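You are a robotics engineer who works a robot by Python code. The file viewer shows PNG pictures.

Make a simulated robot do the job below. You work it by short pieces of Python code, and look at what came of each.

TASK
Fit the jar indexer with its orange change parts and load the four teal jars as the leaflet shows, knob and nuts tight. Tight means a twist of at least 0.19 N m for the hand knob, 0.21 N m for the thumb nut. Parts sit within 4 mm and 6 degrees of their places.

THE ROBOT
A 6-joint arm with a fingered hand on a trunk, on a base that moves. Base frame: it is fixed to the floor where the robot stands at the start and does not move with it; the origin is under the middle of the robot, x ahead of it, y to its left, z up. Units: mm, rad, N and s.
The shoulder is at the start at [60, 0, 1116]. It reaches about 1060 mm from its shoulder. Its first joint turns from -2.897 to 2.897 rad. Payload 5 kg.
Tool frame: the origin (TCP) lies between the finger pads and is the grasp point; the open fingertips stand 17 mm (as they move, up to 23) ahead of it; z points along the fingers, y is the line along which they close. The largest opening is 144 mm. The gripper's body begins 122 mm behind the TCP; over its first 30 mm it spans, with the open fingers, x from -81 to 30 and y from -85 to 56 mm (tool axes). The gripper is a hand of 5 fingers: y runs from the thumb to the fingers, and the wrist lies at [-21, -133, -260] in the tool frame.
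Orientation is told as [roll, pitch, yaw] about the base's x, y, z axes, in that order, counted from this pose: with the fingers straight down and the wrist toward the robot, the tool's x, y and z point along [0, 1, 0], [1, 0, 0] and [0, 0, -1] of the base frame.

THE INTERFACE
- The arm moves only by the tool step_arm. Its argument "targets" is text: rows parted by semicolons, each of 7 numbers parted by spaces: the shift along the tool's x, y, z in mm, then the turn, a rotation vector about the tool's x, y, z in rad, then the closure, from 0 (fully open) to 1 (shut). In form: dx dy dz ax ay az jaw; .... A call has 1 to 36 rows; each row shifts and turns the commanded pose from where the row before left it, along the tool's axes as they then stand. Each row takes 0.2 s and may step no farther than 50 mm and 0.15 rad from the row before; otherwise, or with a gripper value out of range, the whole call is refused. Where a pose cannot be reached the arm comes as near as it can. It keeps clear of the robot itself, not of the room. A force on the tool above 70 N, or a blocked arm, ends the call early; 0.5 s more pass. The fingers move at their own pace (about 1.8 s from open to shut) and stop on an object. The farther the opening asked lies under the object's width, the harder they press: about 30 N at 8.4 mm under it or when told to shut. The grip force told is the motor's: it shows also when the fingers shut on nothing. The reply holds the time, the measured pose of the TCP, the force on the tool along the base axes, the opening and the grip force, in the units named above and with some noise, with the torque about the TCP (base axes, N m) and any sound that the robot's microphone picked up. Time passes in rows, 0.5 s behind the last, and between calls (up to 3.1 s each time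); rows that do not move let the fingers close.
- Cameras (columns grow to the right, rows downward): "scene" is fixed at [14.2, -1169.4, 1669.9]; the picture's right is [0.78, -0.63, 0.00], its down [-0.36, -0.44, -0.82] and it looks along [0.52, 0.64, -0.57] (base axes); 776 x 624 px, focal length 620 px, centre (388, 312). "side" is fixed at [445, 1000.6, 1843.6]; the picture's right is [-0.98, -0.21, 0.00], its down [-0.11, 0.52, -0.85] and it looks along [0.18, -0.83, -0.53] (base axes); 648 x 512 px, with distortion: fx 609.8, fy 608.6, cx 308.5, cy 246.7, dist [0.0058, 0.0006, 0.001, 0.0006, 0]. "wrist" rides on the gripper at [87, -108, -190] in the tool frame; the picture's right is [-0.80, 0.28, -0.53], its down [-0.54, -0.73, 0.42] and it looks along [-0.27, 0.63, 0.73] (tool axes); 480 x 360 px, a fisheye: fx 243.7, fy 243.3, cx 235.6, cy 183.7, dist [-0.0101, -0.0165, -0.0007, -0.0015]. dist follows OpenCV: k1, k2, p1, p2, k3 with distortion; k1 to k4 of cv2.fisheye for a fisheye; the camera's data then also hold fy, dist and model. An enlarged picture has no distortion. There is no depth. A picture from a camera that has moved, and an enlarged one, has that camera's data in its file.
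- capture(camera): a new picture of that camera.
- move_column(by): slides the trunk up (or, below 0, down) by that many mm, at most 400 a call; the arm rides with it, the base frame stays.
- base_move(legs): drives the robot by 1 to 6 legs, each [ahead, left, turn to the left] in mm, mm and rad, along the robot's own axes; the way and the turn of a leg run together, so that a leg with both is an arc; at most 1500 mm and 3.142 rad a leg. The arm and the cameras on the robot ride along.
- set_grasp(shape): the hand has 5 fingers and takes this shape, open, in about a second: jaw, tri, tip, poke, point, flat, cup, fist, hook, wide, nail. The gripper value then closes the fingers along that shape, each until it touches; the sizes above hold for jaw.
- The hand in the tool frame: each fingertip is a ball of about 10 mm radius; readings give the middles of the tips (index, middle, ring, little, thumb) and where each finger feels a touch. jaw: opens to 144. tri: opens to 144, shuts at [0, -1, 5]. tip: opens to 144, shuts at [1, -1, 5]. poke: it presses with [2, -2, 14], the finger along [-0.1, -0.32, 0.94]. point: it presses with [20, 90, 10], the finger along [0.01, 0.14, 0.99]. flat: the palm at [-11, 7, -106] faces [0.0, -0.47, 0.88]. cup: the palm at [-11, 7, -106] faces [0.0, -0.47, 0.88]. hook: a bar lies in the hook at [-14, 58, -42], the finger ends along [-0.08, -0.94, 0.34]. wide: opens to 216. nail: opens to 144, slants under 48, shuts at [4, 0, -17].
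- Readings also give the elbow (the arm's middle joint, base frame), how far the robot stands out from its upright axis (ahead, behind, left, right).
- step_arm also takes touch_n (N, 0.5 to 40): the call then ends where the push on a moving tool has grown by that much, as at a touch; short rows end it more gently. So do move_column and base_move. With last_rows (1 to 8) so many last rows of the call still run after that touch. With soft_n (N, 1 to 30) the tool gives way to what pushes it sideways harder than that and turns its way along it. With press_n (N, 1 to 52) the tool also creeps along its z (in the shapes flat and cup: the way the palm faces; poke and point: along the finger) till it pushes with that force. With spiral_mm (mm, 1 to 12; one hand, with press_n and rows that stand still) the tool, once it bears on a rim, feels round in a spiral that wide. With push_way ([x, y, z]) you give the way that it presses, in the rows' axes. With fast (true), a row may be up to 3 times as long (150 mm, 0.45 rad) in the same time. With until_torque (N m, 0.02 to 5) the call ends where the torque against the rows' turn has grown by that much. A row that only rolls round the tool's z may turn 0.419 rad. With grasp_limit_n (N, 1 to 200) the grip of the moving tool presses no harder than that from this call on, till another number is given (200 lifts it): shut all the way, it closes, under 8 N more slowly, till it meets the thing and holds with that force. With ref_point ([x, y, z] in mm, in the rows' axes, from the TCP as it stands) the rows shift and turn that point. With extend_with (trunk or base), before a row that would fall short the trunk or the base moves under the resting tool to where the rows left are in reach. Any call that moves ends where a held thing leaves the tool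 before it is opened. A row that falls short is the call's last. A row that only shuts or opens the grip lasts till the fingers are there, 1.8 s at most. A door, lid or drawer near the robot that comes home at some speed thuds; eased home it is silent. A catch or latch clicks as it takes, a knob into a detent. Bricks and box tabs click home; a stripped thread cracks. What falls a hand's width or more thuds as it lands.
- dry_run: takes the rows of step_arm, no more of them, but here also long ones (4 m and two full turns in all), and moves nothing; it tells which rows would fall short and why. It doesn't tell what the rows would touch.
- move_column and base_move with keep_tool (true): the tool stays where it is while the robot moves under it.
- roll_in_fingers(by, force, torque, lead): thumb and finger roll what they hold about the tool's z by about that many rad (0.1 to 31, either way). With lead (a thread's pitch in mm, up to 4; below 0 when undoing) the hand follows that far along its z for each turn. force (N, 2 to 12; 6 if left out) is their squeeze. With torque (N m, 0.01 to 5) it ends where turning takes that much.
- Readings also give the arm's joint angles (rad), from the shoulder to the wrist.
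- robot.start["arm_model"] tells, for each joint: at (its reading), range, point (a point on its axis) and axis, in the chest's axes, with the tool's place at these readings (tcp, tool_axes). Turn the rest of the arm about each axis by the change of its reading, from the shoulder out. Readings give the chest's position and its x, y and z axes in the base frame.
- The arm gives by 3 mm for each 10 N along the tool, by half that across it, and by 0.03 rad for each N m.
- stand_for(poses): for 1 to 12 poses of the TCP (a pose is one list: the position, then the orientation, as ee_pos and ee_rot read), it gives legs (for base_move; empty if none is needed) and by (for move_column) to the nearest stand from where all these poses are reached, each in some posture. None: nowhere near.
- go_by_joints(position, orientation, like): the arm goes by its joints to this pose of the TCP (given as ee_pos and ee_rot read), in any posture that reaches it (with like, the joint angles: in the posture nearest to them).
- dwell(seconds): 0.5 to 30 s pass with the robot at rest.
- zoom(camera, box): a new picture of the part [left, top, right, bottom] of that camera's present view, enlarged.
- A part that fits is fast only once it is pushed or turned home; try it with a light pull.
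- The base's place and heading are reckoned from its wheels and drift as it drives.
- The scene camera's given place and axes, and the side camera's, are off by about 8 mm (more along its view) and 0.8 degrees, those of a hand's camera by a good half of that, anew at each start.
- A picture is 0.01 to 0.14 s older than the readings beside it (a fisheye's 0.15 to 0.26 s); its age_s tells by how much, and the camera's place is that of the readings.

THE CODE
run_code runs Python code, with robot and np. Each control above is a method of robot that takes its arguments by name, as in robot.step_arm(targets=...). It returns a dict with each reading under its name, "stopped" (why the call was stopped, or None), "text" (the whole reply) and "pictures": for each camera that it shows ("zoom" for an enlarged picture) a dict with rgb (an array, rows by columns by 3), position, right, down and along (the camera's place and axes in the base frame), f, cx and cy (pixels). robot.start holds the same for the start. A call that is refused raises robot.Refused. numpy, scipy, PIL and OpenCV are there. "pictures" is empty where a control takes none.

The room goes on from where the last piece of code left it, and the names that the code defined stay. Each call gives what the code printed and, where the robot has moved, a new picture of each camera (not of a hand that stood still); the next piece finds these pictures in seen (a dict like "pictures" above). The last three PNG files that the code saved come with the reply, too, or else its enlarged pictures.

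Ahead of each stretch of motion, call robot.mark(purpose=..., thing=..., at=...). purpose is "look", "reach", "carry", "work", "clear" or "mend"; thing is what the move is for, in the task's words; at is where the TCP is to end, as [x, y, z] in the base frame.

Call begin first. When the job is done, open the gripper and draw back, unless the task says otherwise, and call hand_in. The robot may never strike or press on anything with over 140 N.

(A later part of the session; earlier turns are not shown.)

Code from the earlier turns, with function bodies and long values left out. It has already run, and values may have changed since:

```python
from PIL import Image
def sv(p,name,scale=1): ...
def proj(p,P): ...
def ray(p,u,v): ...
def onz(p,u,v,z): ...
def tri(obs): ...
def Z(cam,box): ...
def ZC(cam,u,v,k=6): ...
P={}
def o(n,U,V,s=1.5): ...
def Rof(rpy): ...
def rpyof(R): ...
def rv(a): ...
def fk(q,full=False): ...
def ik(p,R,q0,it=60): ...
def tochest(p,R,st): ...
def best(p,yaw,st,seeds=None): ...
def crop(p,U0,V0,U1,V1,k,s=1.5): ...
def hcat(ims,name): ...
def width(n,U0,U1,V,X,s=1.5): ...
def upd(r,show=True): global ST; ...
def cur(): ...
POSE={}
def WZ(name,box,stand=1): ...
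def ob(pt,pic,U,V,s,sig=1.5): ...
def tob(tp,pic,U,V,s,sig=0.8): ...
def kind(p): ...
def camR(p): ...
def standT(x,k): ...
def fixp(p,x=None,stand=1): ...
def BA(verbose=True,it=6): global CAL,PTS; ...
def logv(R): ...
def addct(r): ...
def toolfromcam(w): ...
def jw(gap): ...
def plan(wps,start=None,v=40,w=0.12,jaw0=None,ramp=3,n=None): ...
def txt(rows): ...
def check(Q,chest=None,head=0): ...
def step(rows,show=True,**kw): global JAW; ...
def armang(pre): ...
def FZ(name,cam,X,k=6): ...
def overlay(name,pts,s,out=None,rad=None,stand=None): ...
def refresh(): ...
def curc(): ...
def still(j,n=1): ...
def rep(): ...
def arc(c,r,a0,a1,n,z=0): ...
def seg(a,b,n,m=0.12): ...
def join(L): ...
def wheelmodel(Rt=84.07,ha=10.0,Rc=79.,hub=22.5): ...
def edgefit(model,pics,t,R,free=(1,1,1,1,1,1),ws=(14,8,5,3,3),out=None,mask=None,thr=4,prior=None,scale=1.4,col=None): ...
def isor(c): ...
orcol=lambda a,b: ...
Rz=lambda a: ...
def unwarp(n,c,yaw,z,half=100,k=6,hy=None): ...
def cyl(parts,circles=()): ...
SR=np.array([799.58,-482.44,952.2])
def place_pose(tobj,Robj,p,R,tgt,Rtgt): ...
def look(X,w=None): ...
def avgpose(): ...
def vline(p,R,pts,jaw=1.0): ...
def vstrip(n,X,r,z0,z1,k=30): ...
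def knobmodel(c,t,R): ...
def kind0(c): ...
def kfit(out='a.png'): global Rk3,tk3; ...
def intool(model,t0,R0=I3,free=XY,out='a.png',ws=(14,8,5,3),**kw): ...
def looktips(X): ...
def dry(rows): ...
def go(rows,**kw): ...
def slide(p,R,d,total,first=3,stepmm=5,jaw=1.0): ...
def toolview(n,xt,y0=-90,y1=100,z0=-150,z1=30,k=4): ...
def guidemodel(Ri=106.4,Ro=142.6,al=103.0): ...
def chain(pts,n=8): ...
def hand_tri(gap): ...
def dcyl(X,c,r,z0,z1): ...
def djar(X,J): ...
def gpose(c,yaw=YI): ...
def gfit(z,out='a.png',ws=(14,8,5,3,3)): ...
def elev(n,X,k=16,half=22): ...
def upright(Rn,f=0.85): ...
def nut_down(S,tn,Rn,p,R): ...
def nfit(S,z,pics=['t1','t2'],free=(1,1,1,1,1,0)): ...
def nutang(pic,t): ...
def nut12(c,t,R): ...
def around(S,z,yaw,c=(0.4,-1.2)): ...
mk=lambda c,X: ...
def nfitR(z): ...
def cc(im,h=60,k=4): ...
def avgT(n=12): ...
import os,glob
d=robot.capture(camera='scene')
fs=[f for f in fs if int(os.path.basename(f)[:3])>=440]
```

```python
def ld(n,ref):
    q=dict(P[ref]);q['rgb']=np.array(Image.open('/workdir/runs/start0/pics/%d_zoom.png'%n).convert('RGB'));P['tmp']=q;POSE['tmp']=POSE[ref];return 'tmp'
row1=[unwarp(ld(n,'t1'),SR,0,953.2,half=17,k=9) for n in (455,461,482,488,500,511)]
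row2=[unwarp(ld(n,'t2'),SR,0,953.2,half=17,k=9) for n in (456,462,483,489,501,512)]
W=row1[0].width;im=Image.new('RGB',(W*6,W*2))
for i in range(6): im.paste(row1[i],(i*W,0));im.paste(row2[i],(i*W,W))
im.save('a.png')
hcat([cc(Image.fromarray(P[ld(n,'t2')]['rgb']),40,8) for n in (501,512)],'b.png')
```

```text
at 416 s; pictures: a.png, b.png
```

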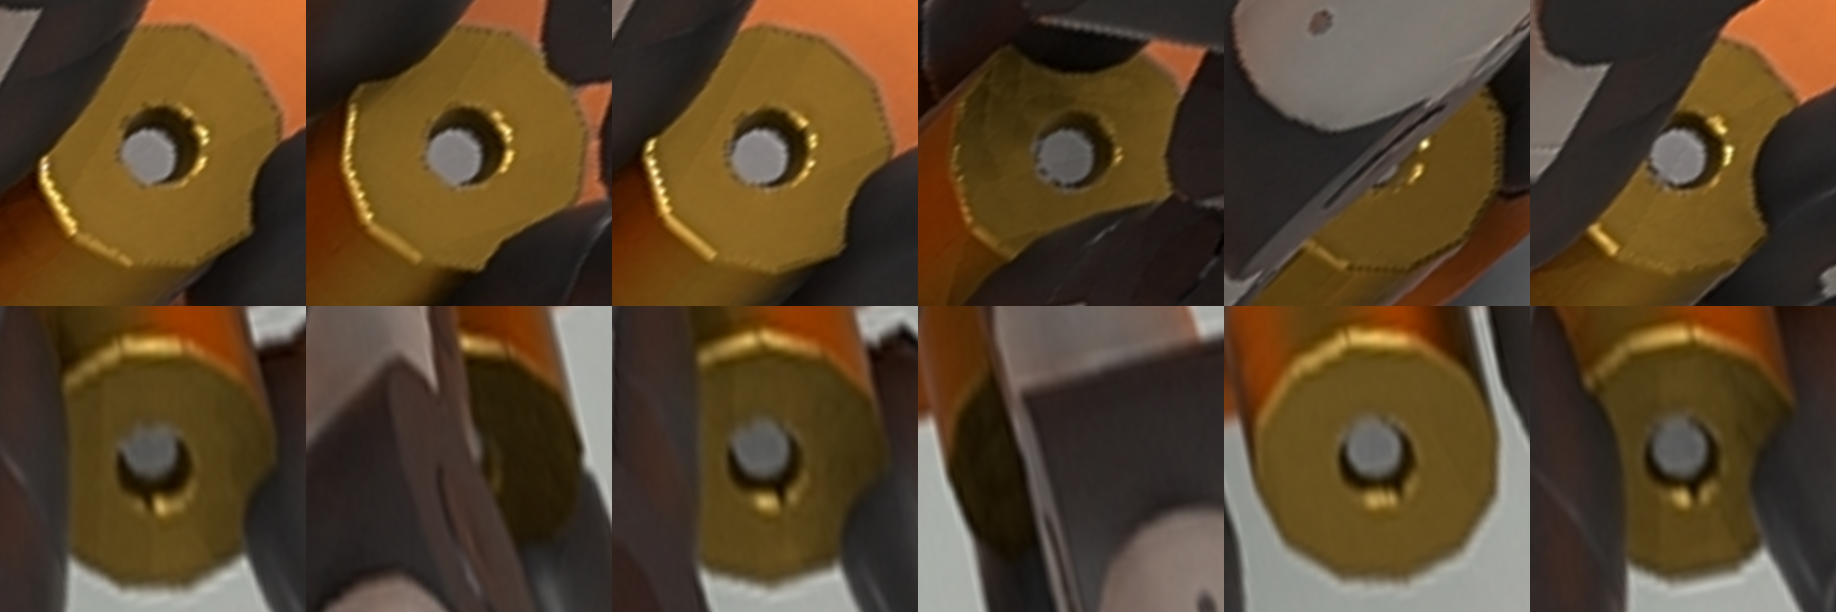

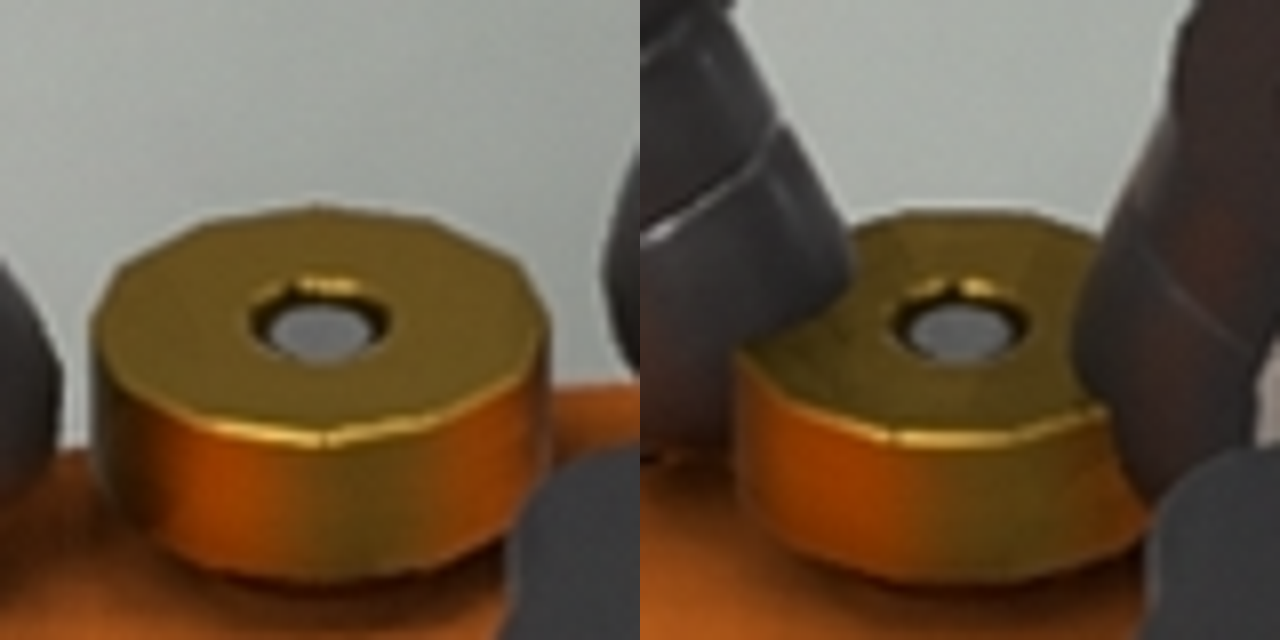

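```python
for i in range(3):
    r=robot.dwell(seconds=0.5);upd(r,False);print(r['time_s'],r['wrist_torque'],r['ft_force'],r['finger_gap'],r['gripper_force'],r['fingertips'][0],r['fingertips'][4],r['touch'])
```

```text
416.2 [0.32, -0.44, 0.26] [-1.0, 1.9, 3.6] 12.3 19.8 [1.1, 16.2, 5.7] [-6.3, -19.4, 3.5] [[0.0, 11.3, 6.2], None, None, None, [-5.0, -14.2, 4.3]]
416.7 [0.03, -0.16, 0.12] [4.1, 1.7, 2.5] 12.2 20.3 [1.1, 16.2, 5.7] [-6.3, -17.7, 4.3] [[-0.1, 12.3, 6.0], None, None, None, [-5.5, -13.9, 3.3]]
417.2 [0.07, -0.19, 0.13] [2.1, 1.7, 2.8] 12.3 19.8 [1.1, 16.2, 5.7] [-6.3, -19.3, 3.9] [[0.2, 11.7, 6.5], None, None, None, [-4.8, -14.8, 3.7]]
at 417 s; pictures: scene, wrist, side
```

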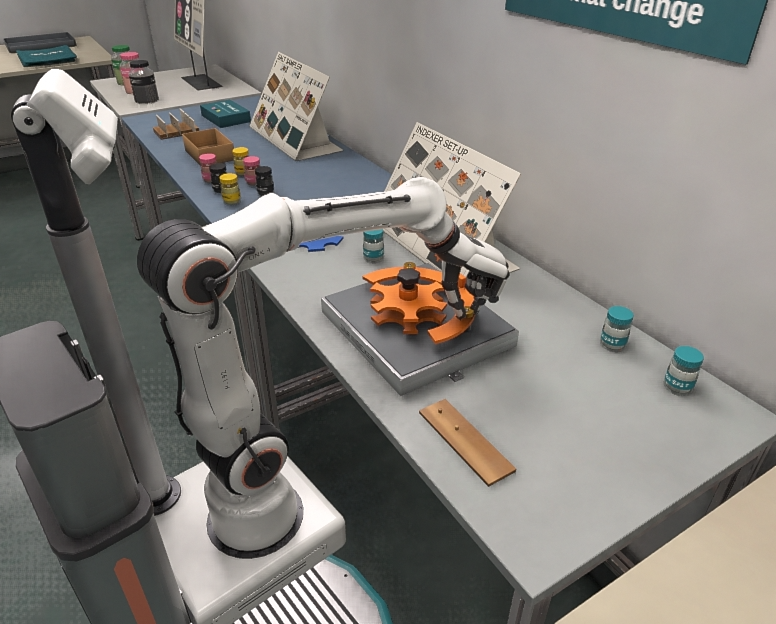

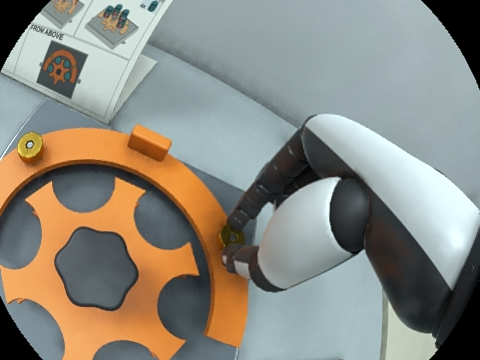

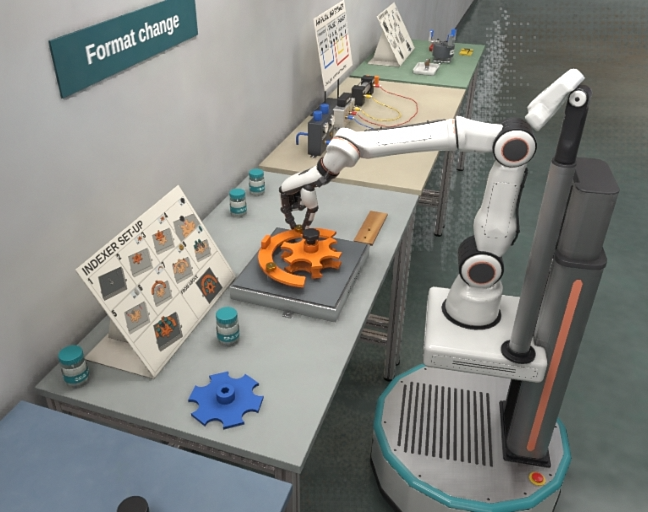

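```python
robot.mark(purpose='mend',thing='right thumb nut',at=[800.5,-483.0,957.2])
j=jw(34)
rows=np.vstack([still(j,2),[0,0,0,0,0,-0.11,j],[0,0,0,0,0,-0.11,j],still(j,1)])
r=go(rows)
looktips([SR[0],SR[1],953])
p,R=avgpose();print('nut in tool',R.T@(np.array([SR[0],SR[1],953])-p))
unwarp('t2',SR,0,953.2,half=17,k=12).save('c.png')
```

```text
time_s: 420.4
ee_pos: [799.8, -483.4, 956.5]
ee_rot: [0.003, 0.004, -0.083]
ft_force: [1.7, -0.6, 0.8]
wrist_torque: [-0.03, 0.0, -0.06]
finger_gap: 38.2
gripper_force: 11.2
shape: tip
fingertips: [[1.8, 26.8, 6.1], [-12.1, -4.6, -66.7], [-35.1, -10.3, -78.6], [-53.1, -11.0, -87.5], [0.4, -27.6, 2.5]]
touch: [[7.2, 28.9, 17.1], -, -, -, -]
joint angles: [0.038, -0.185, 0.0, 1.96, -0.255, 0.843, -0.159]
joints allow a turn about the tool's z of: [2.269, -1.92]
chest position: [223.7, -480.5, 905.9]
[ 800.55 -483.01  956.52] [ 0.19  0.18 -4.72]
nut in tool [ 0.48 -1.01  3.53]
at 420 s; pictures: scene, wrist, side, b.png, c.png
```

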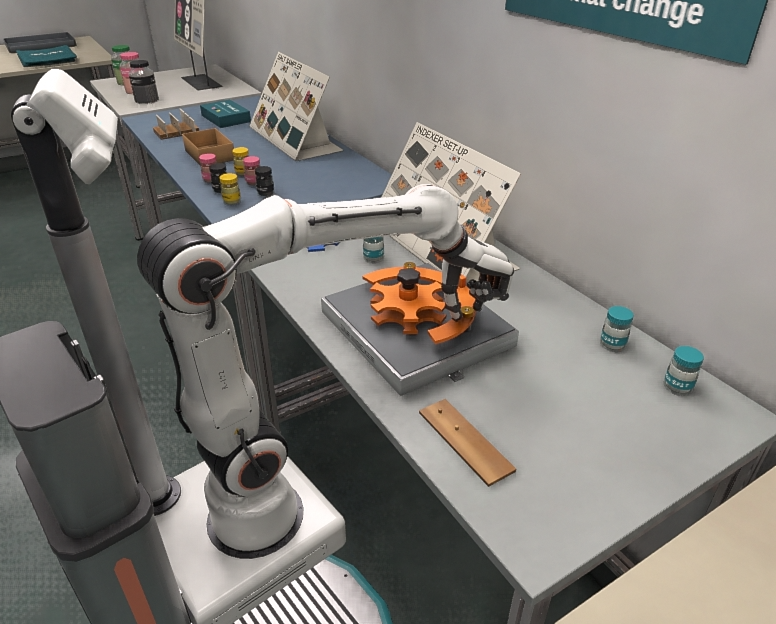

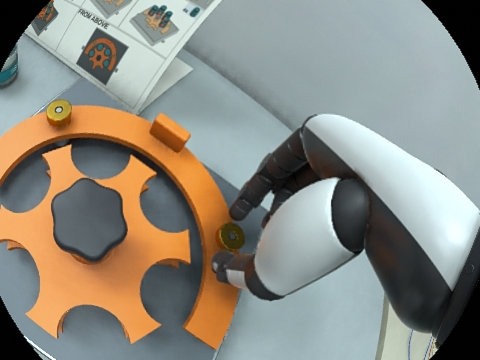

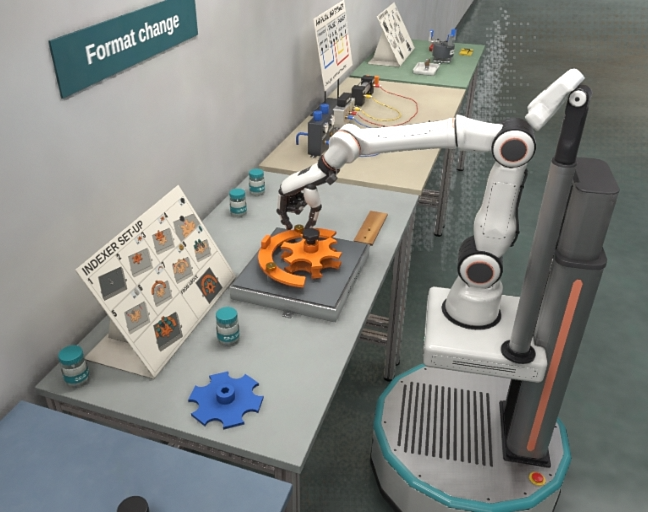

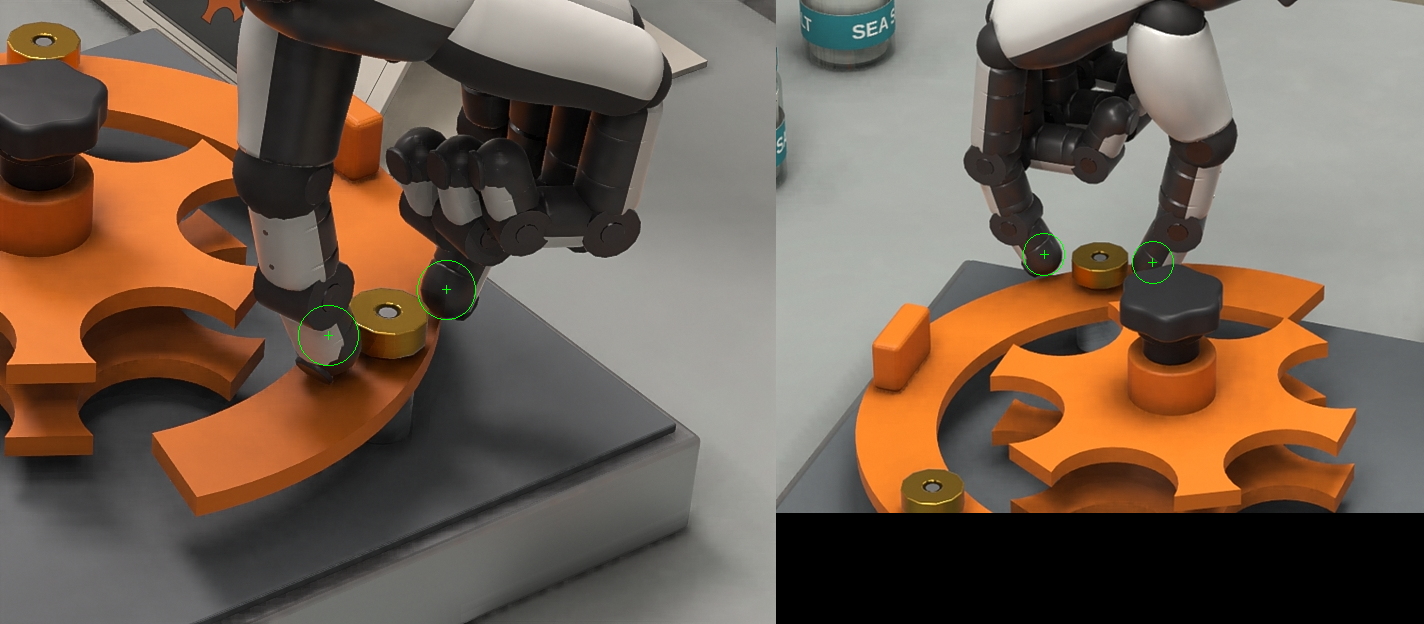

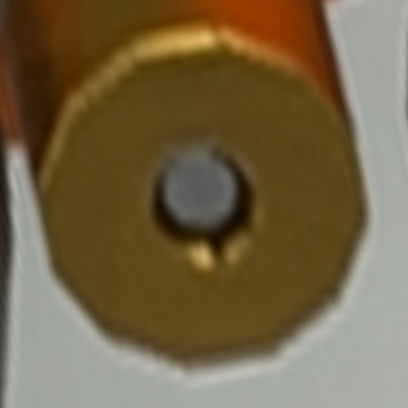

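```python
robot.mark(purpose='work',thing='right thumb nut',at=[800.5,-483.0,957.8])
j=jw(34)
rows=np.vstack([[0,0,-1.3,0,0,0,j],still(j,2),still(1,5)])
r=go(rows,grasp_limit_n=20)
```

```text
time_s: 423.1
ee_pos: [801.0, -485.0, 959.8]
ee_rot: [0.005, 0.0, -0.087]
ft_force: [3.6, -2.3, 3.9]
mean force: [-0.88, -0.67, 2.06]
wrist_torque: [-0.08, 0.04, 0.0]
finger_gap: 13.3
gripper_force: 19.9
shape: tip
fingertips: [[3.1, 17.8, 8.5], [-11.6, -6.2, -72.5], [-34.9, -10.0, -82.0], [-52.4, -11.5, -91.1], [-0.4, -22.0, 3.9]]
touch: [[1.8, 11.7, 7.0], -, -, -, [0.6, -14.7, 5.5]]
joint angles: [0.037, -0.188, 0.0, 1.957, -0.26, 0.846, -0.152]
joints allow a turn about the tool's z of: [2.269, -1.92]
chest position: [223.4, -480.7, 906.0]
at 423 s; pictures: scene, wrist, side
```

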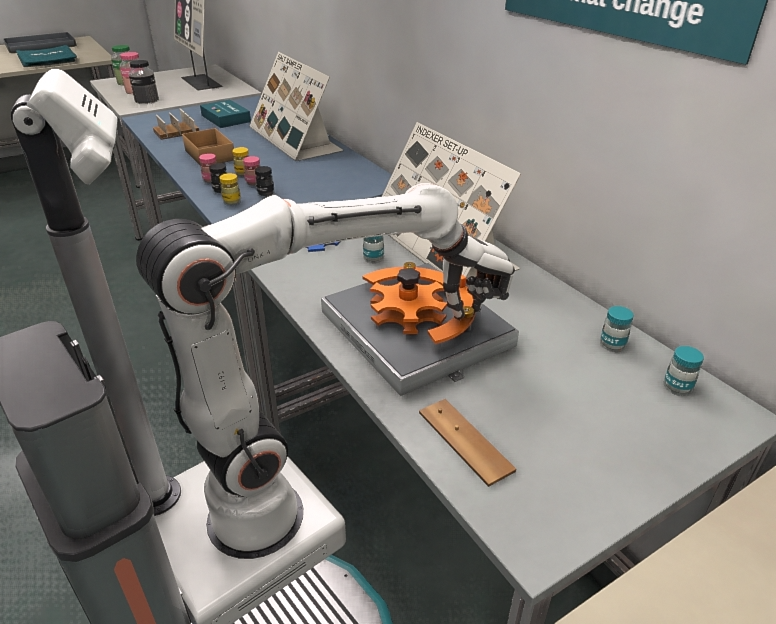

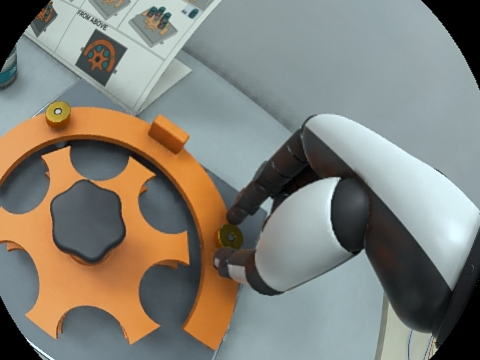

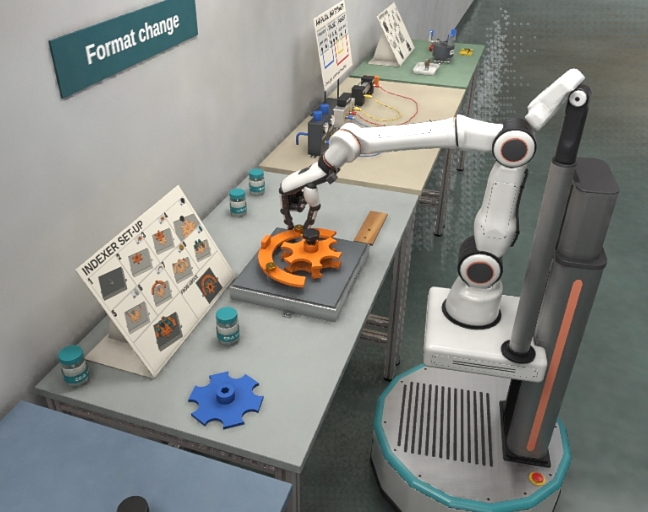

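```python
def dw(n=3,s=0.5):
    for i in range(n):
        r=robot.dwell(seconds=s);upd(r,False);print(r['time_s'],r['ee_pos'],'T',r['wrist_torque'],'F',r['ft_force'],'gap',r['finger_gap'],r['gripper_force'],r['fingertips'][0],r['fingertips'][4],r.get('touch'))
    return r
r=dw(2)
look([SR[0],SR[1],953])
hcat([cc(Image.fromarray(P['t1']['rgb']),150,2),cc(Image.fromarray(P['t2']['rgb']),150,2),Image.fromarray(P['t3']['rgb'])],'b.png')
```

```text
423.6 [802.6, -485.7, 960.0] T [0.01, 0.02, -0.22] F [2.6, -5.2, 5.9] gap 12.1 19.9 [10.1, 16.7, 8.5] [-0.7, -23.2, 3.4] [[8.0, 10.3, 8.0], None, None, None, [1.5, -14.6, 5.3]]
424.1 [802.6, -485.9, 960.0] T [-0.07, 0.02, -0.14] F [3.1, -4.7, 4.2] gap 11.7 19.9 [10.1, 16.7, 8.5] [-0.7, -23.2, 3.4] [[8.2, 10.0, 7.9], None, None, None, [1.0, -15.3, 5.4]]
at 424 s; pictures: scene, wrist, side, b.png
```

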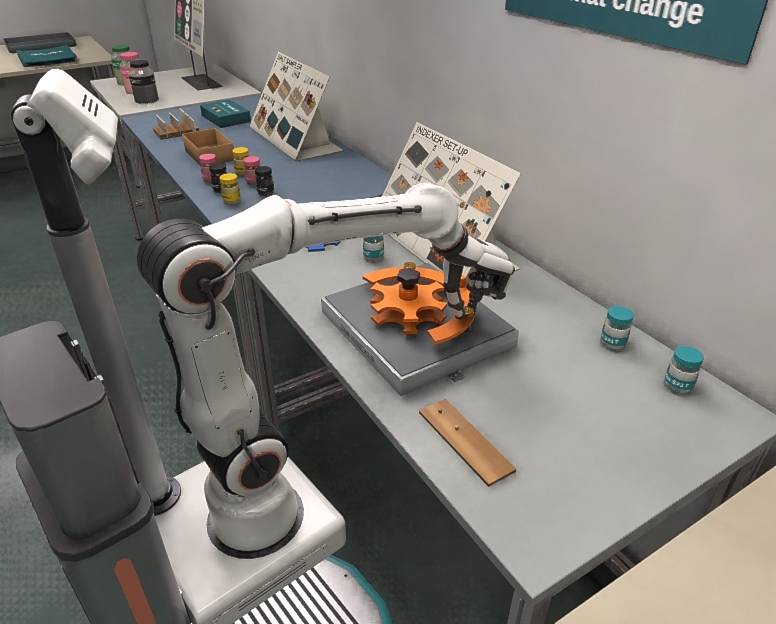

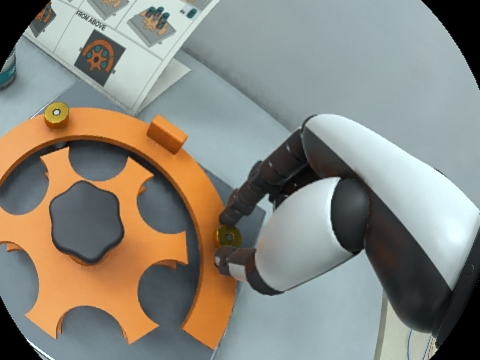

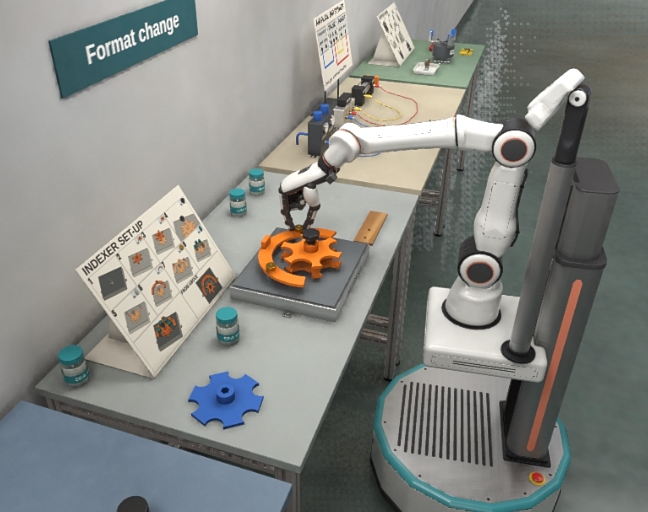

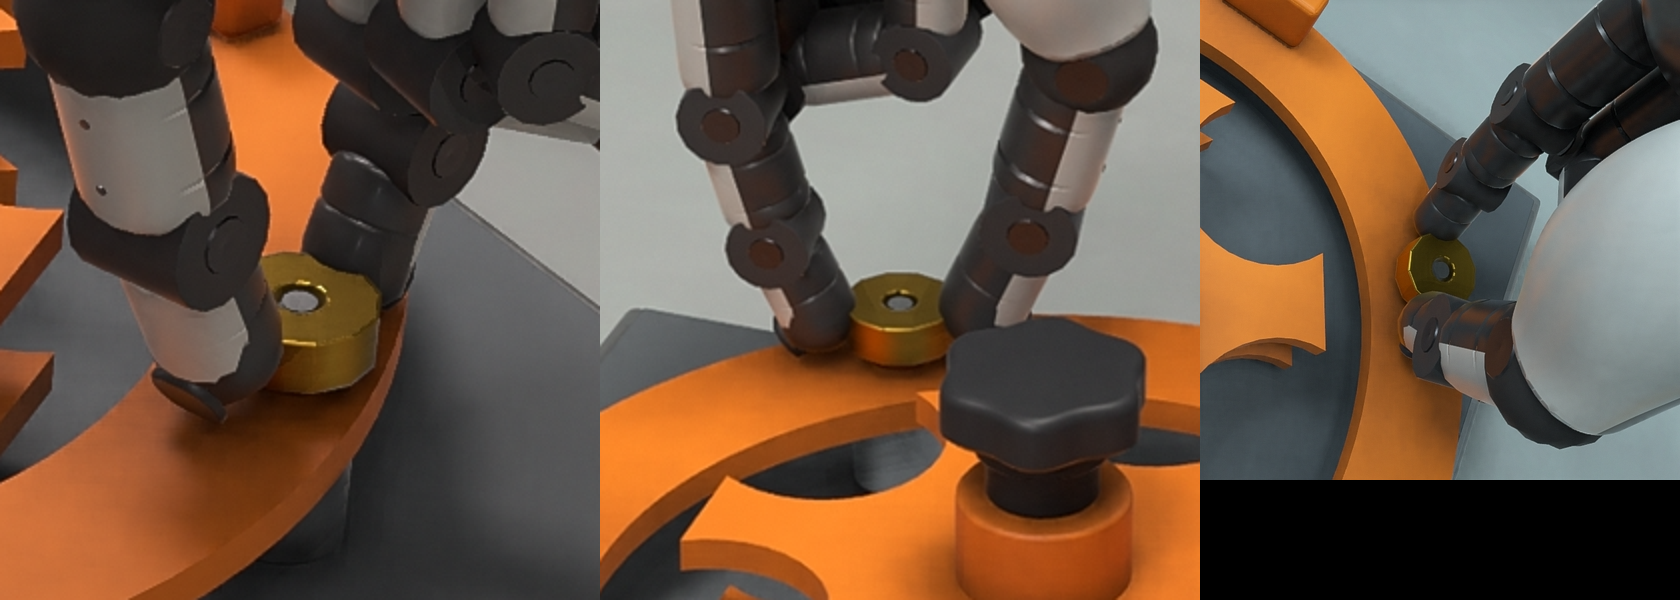

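```python
robot.mark(purpose='mend',thing='right thumb nut',at=[800.5,-483.0,958.0])
j=jw(33)
r=go(still(j,3))
looktips([SR[0],SR[1],953])
p,R=avgpose();print('nut in tool',R.T@(np.array([SR[0],SR[1],953])-p))
unwarp('t2',SR,0,953.2,half=17,k=12).save('c.png')
```

```text
time_s: 426.9
ee_pos: [802.4, -486.2, 960.4]
ee_rot: [0.002, 0.001, -0.092]
ft_force: [0.0, 0.1, 0.1]
mean force: [0.13, -0.38, -0.03]
wrist_torque: [0.01, 0.02, 0.01]
finger_gap: 32.4
gripper_force: 0.0
shape: tip
fingertips: [[0.8, 27.4, 5.8], [-13.3, -6.5, -66.4], [-35.0, -9.2, -79.2], [-52.2, -12.6, -88.4], [1.0, -28.5, 4.0]]
joint angles: [0.037, -0.187, 0.0, 1.953, -0.271, 0.852, -0.143]
joints allow a turn about the tool's z of: [2.269, -1.92]
chest position: [223.7, -480.4, 905.9]
[ 802.12 -485.01  959.89] [ 0.12  0.04 -5.28]
nut in tool [ 2.31 -2.76  6.9 ]
at 427 s; pictures: scene, wrist, side, b.png, c.png
```

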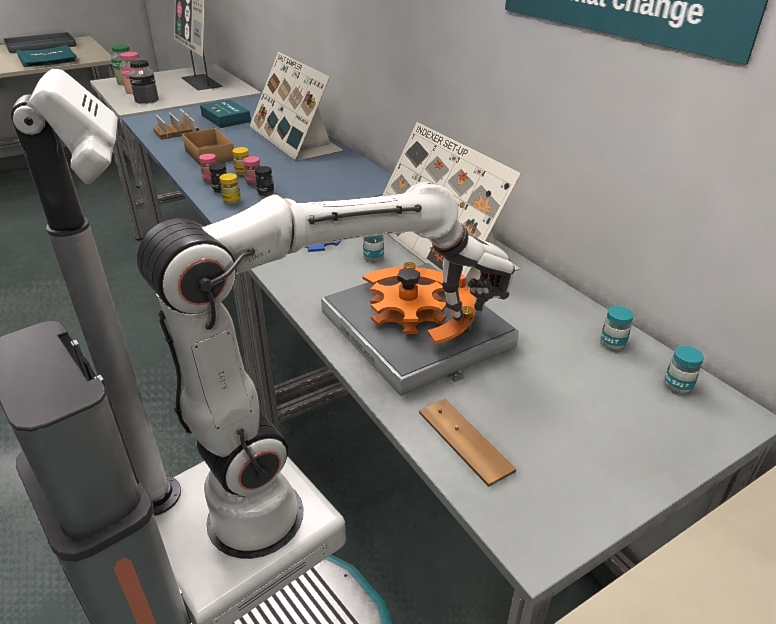

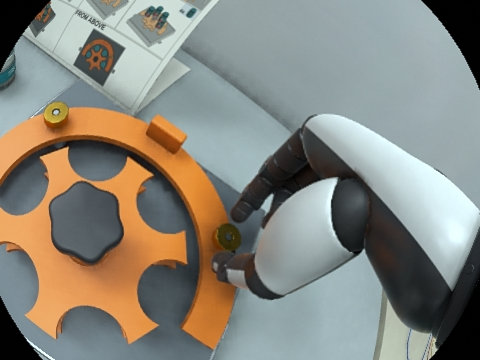

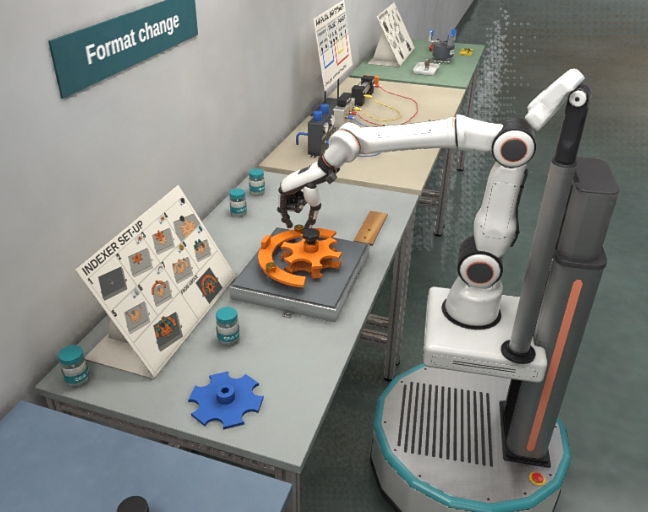

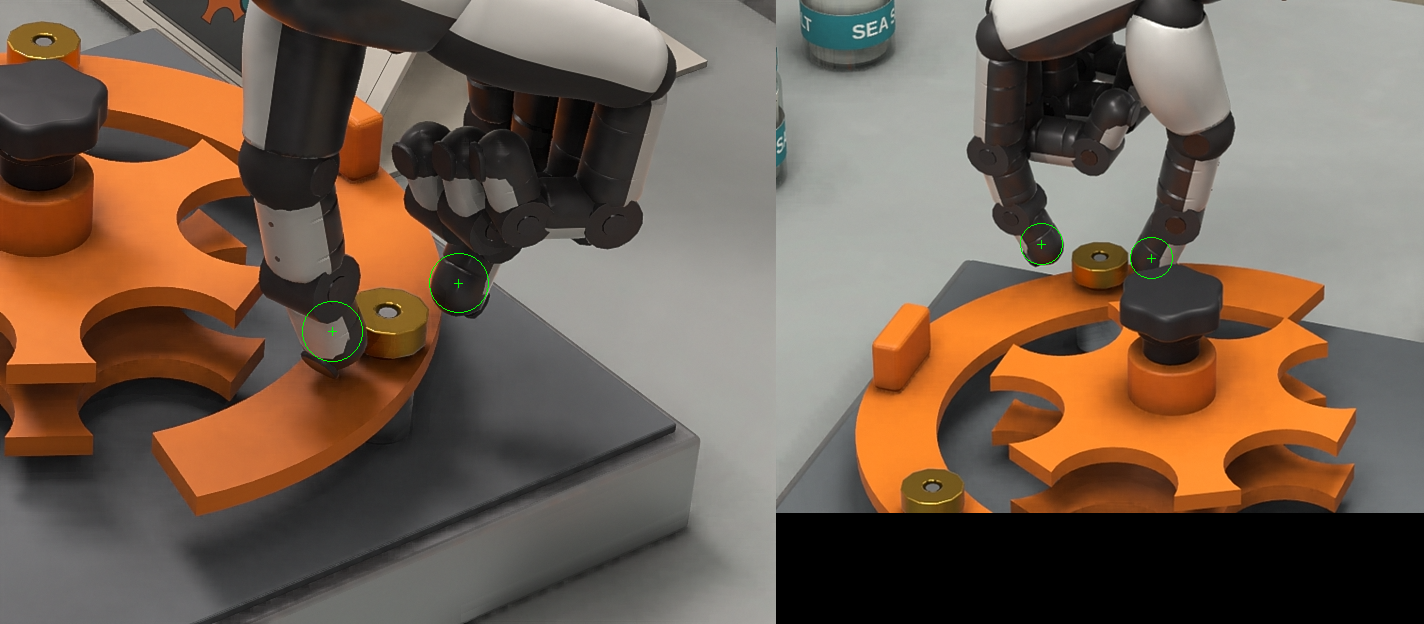

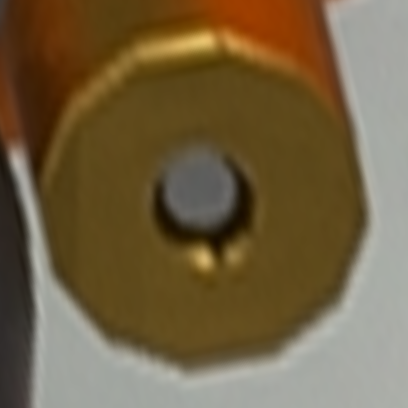

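```python
robot.mark(purpose='mend',thing='right thumb nut',at=[800.5,-483.0,957.7])
j=jw(33)
rows=np.vstack([[0.8,-0.9,1.1,0,0,0,j],[0.8,-0.9,1.1,0,0,0,j],still(j,2)])
r=go(rows)
looktips([SR[0],SR[1],953])
p,R=avgpose();print('nut in tool',R.T@(np.array([SR[0],SR[1],953])-p))
```

```text
time_s: 428.2
ee_pos: [799.9, -483.0, 956.7]
ee_rot: [0.009, 0.007, -0.088]
ft_force: [2.9, -2.2, 3.1]
mean force: [1.73, -3.66, 3.59]
wrist_torque: [-0.02, 0.13, -0.09]
finger_gap: 35.7
gripper_force: 5.4
shape: tip
fingertips: [[1.7, 29.8, 5.7], [-11.2, -5.5, -66.4], [-35.0, -9.2, -79.2], [-52.8, -12.1, -88.0], [1.0, -28.5, 4.0]]
touch: [[5.8, 30.7, 18.2], -, -, -, [4.7, -32.5, 17.4]]
joint angles: [0.035, -0.188, 0.0, 1.962, -0.257, 0.846, -0.15]
joints allow a turn about the tool's z of: [2.269, -1.92]
chest position: [223.8, -480.7, 905.9]
[ 799.31 -482.06  956.47] [ 0.52  0.33 -5.04]
nut in tool [-0.39  0.32  3.46]
at 428 s; pictures: scene, wrist, side, b.png
```

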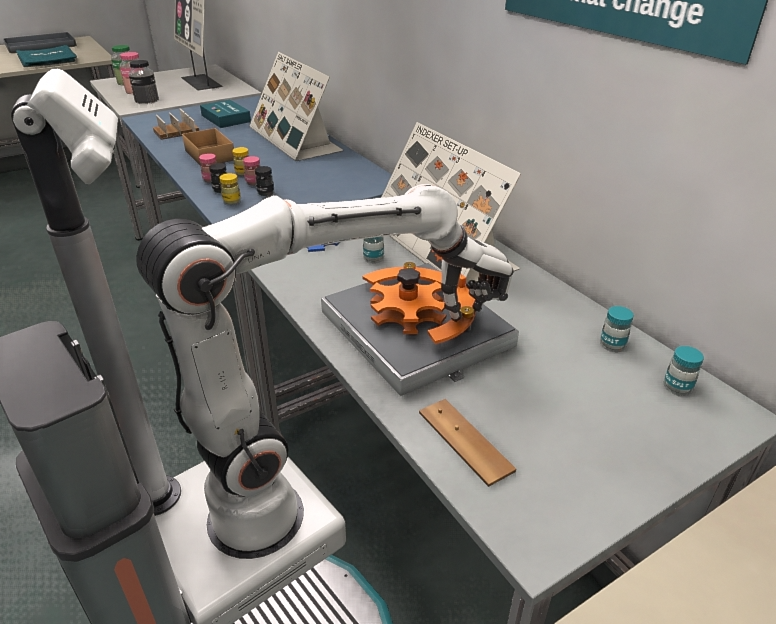

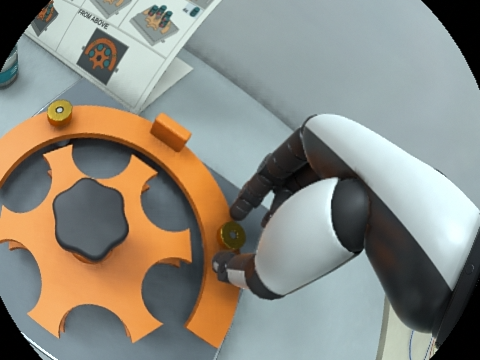

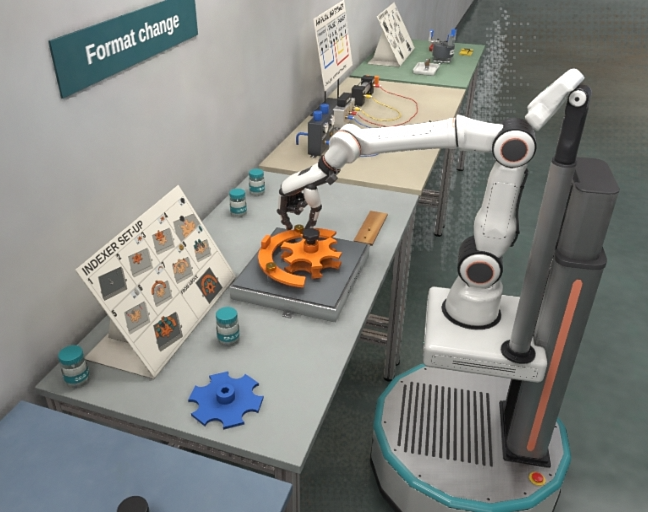

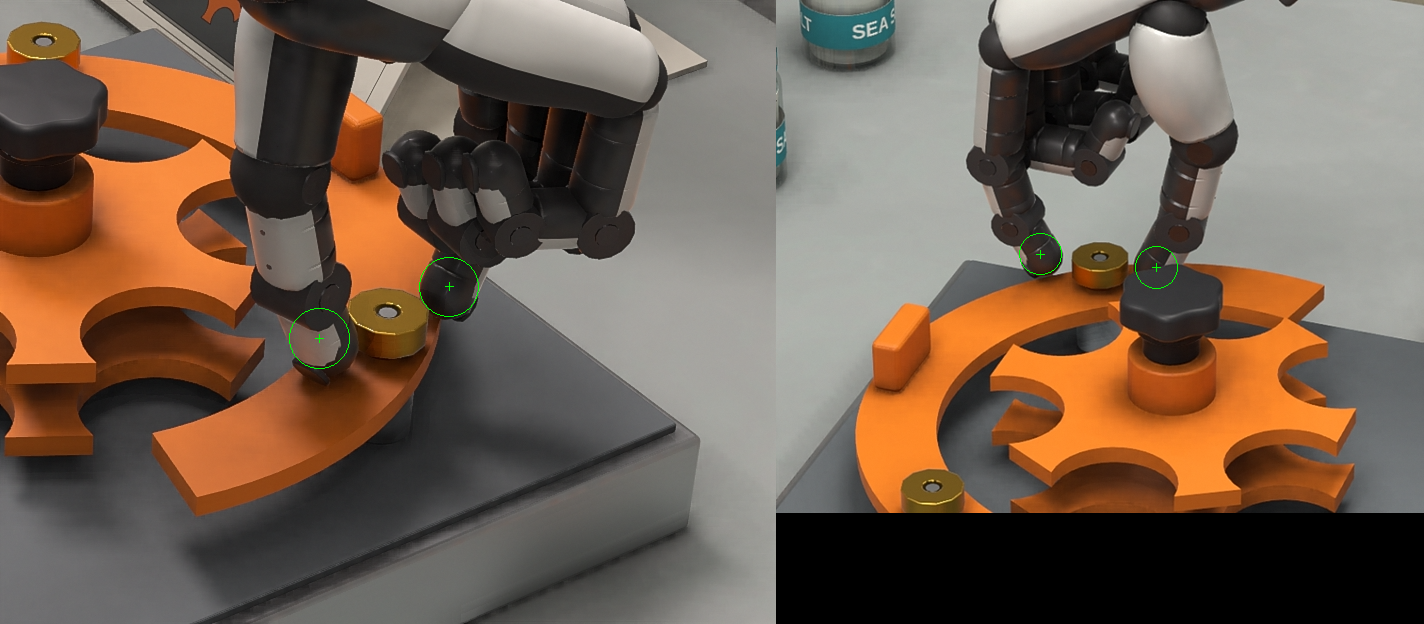

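```python
j=jw(33)
rows=np.vstack([[-0.3,0.4,-1.6,0,0,0,j],[-0.9,1.0,-0.9,0,0,0,j],still(j,3)])
r=go(rows)
looktips([SR[0],SR[1],953])
p,R=avgpose();print('nut in tool',R.T@(np.array([SR[0],SR[1],953])-p))
```

```text
time_s: 429.1
ee_pos: [800.6, -483.0, 956.7]
ee_rot: [0.008, 0.002, -0.09]
ft_force: [-0.3, -0.3, 1.3]
wrist_torque: [-0.03, 0.11, -0.01]
finger_gap: 32.6
gripper_force: 0.1
shape: tip
fingertips: [[2.2, 28.2, 5.9], [-10.3, -5.2, -66.7], [-35.3, -11.1, -78.0], [-51.8, -11.7, -88.1], [-0.6, -29.6, 5.1]]
touch: [[5.9, 30.2, 17.9], -, -, -, [4.0, -33.2, 17.9]]
joint angles: [0.035, -0.188, 0.0, 1.962, -0.26, 0.845, -0.145]
joints allow a turn about the tool's z of: [2.269, -1.92]
chest position: [223.5, -480.4, 905.9]
stopped in row 3: the held thing left the tool; the commanded pose is now the measured one
[ 800.16 -482.82  957.17] [ 0.43  0.08 -5.15]
nut in tool [ 0.29 -0.6   4.17]
at 429 s; pictures: scene, wrist, side, b.png
```

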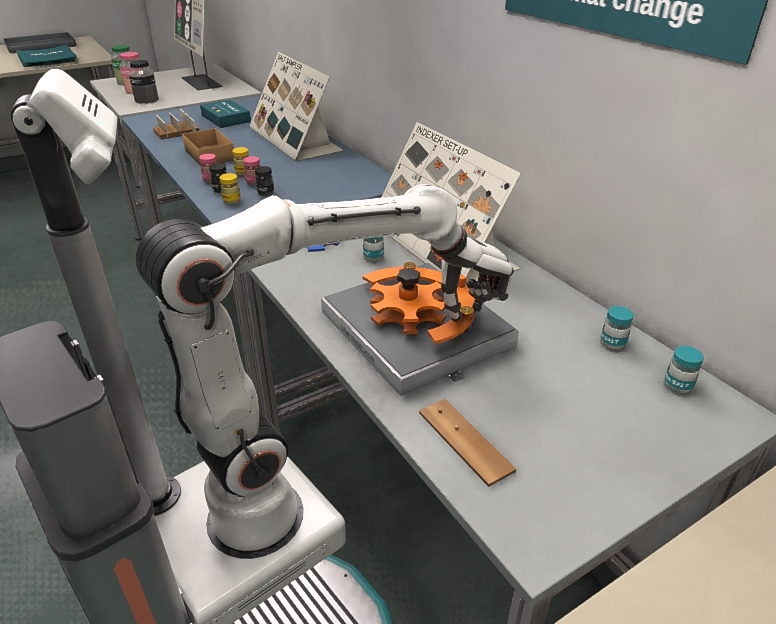

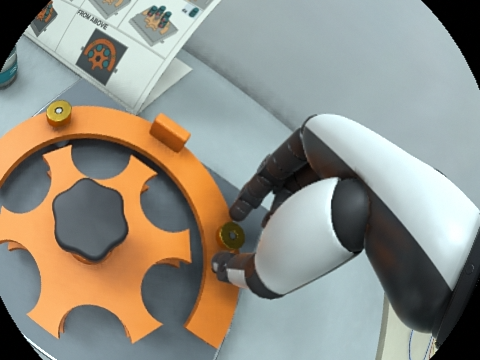

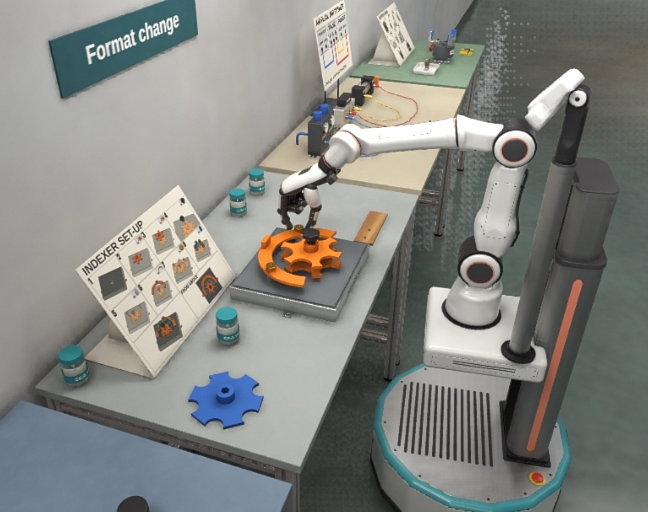

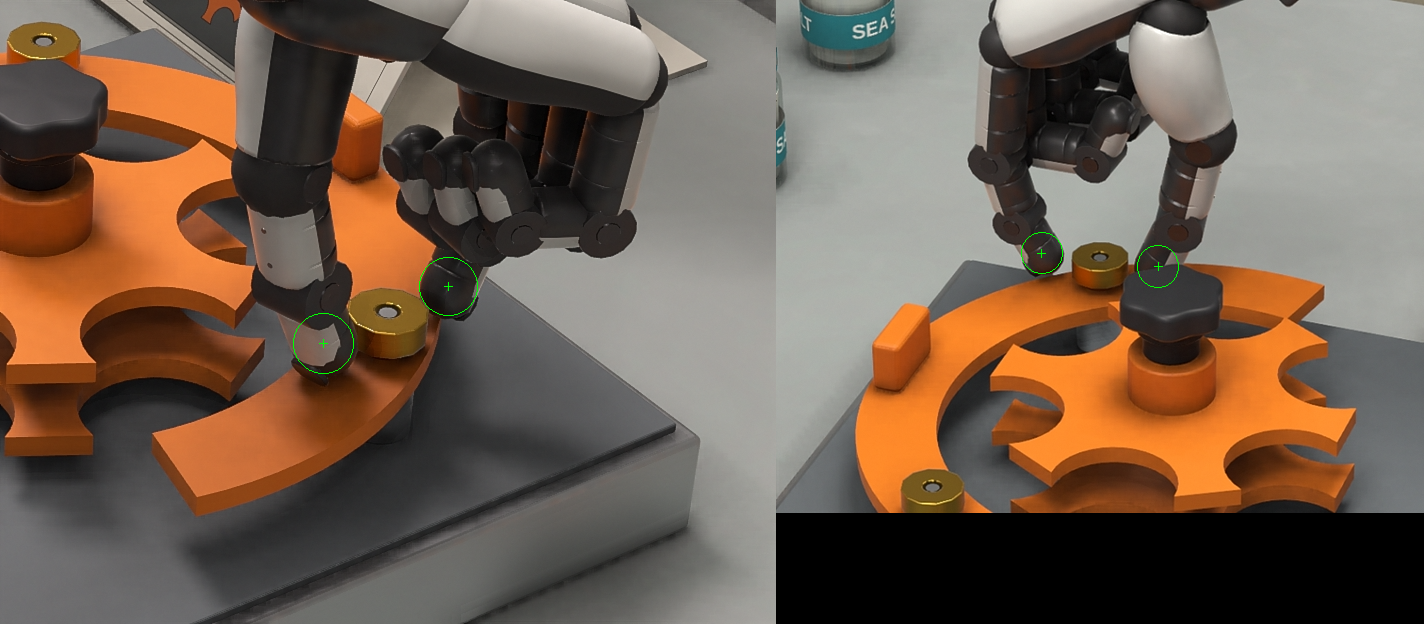

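```python
j=jw(33)
rows=np.vstack([[0,0,-1.4,0,0,0,j],still(j,3)])
r=go(rows)
p,R=avgpose();print(p,'nut in tool',R.T@(np.array([SR[0],SR[1],953])-p))
```

```text
time_s: 430.1
ee_pos: [799.5, -483.2, 957.1]
ee_rot: [0.008, 0.002, -0.09]
ft_force: [0.2, 0.6, 1.1]
mean force: [0.18, 0.12, 0.09]
wrist_torque: [0.01, 0.02, 0.0]
finger_gap: 33.3
gripper_force: 0.1
shape: tip
fingertips: [[-0.1, 25.7, 4.7], [-12.3, -5.8, -67.0], [-34.2, -11.0, -79.3], [-51.8, -11.7, -88.1], [-0.2, -27.6, 3.9]]
joint angles: [0.035, -0.19, 0.0, 1.963, -0.258, 0.845, -0.147]
joints allow a turn about the tool's z of: [2.269, -1.92]
chest position: [223.7, -480.4, 905.9]
[ 799.99 -482.08  957.17] nut in tool [-0.43 -0.37  4.17]
at 430 s; pictures: scene, wrist, side
```

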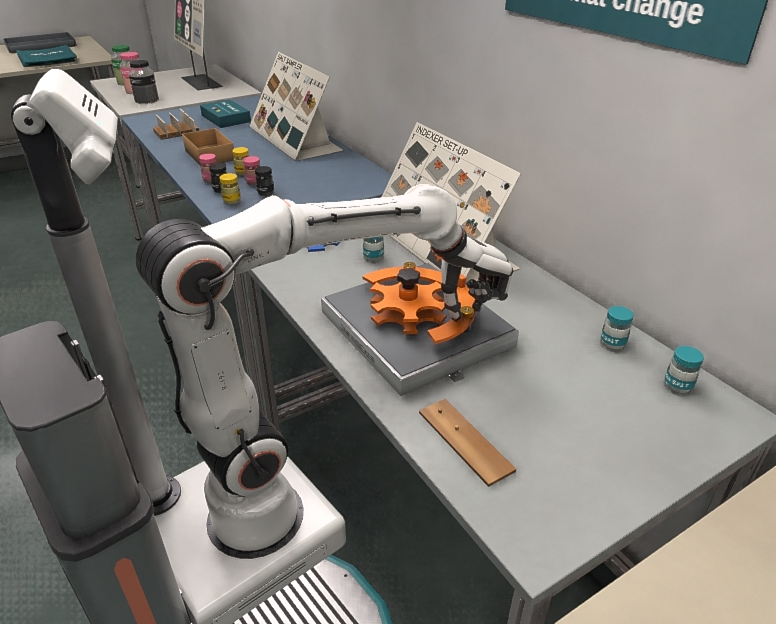

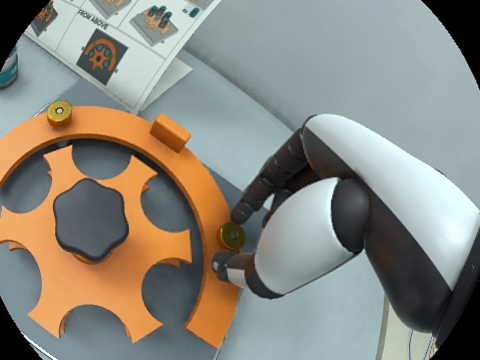

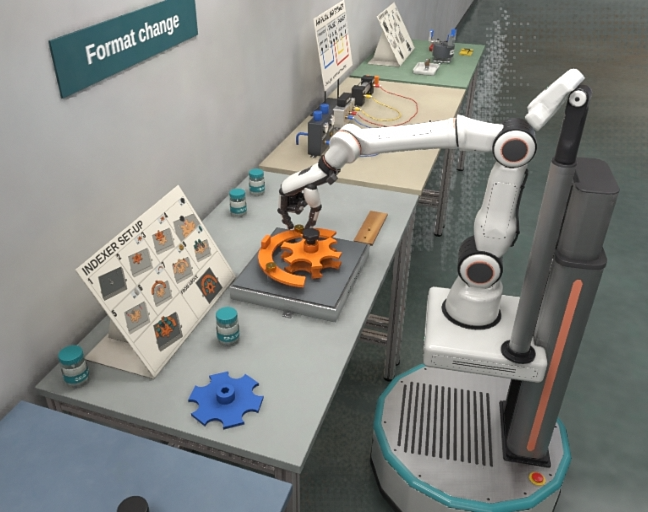

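```python
robot.mark(purpose='work',thing='right thumb nut',at=[800.0,-482.6,957.3])
r=go(still(1,5),grasp_limit_n=16)
```

```text
time_s: 432.2
ee_pos: [799.6, -483.2, 957.0]
ee_rot: [0.008, 0.001, -0.088]
ft_force: [-0.3, 0.0, 0.0]
mean force: [-0.14, -0.12, 0.07]
wrist_torque: [0.0, -0.01, 0.05]
finger_gap: 21.3
gripper_force: 16.0
shape: tip
fingertips: [[1.3, 20.1, 5.6], [-12.3, -3.0, -82.7], [-36.2, -6.6, -91.9], [-51.9, -8.4, -99.7], [-0.2, -21.4, 3.9]]
touch: [[-0.4, 12.8, 6.0], -, -, -, [0.9, -12.1, 4.1]]
joint angles: [0.035, -0.192, 0.0, 1.963, -0.257, 0.843, -0.148]
joints allow a turn about the tool's z of: [2.269, -1.92]
chest position: [223.7, -480.4, 905.9]
at 432 s; pictures: scene, wrist, side
```

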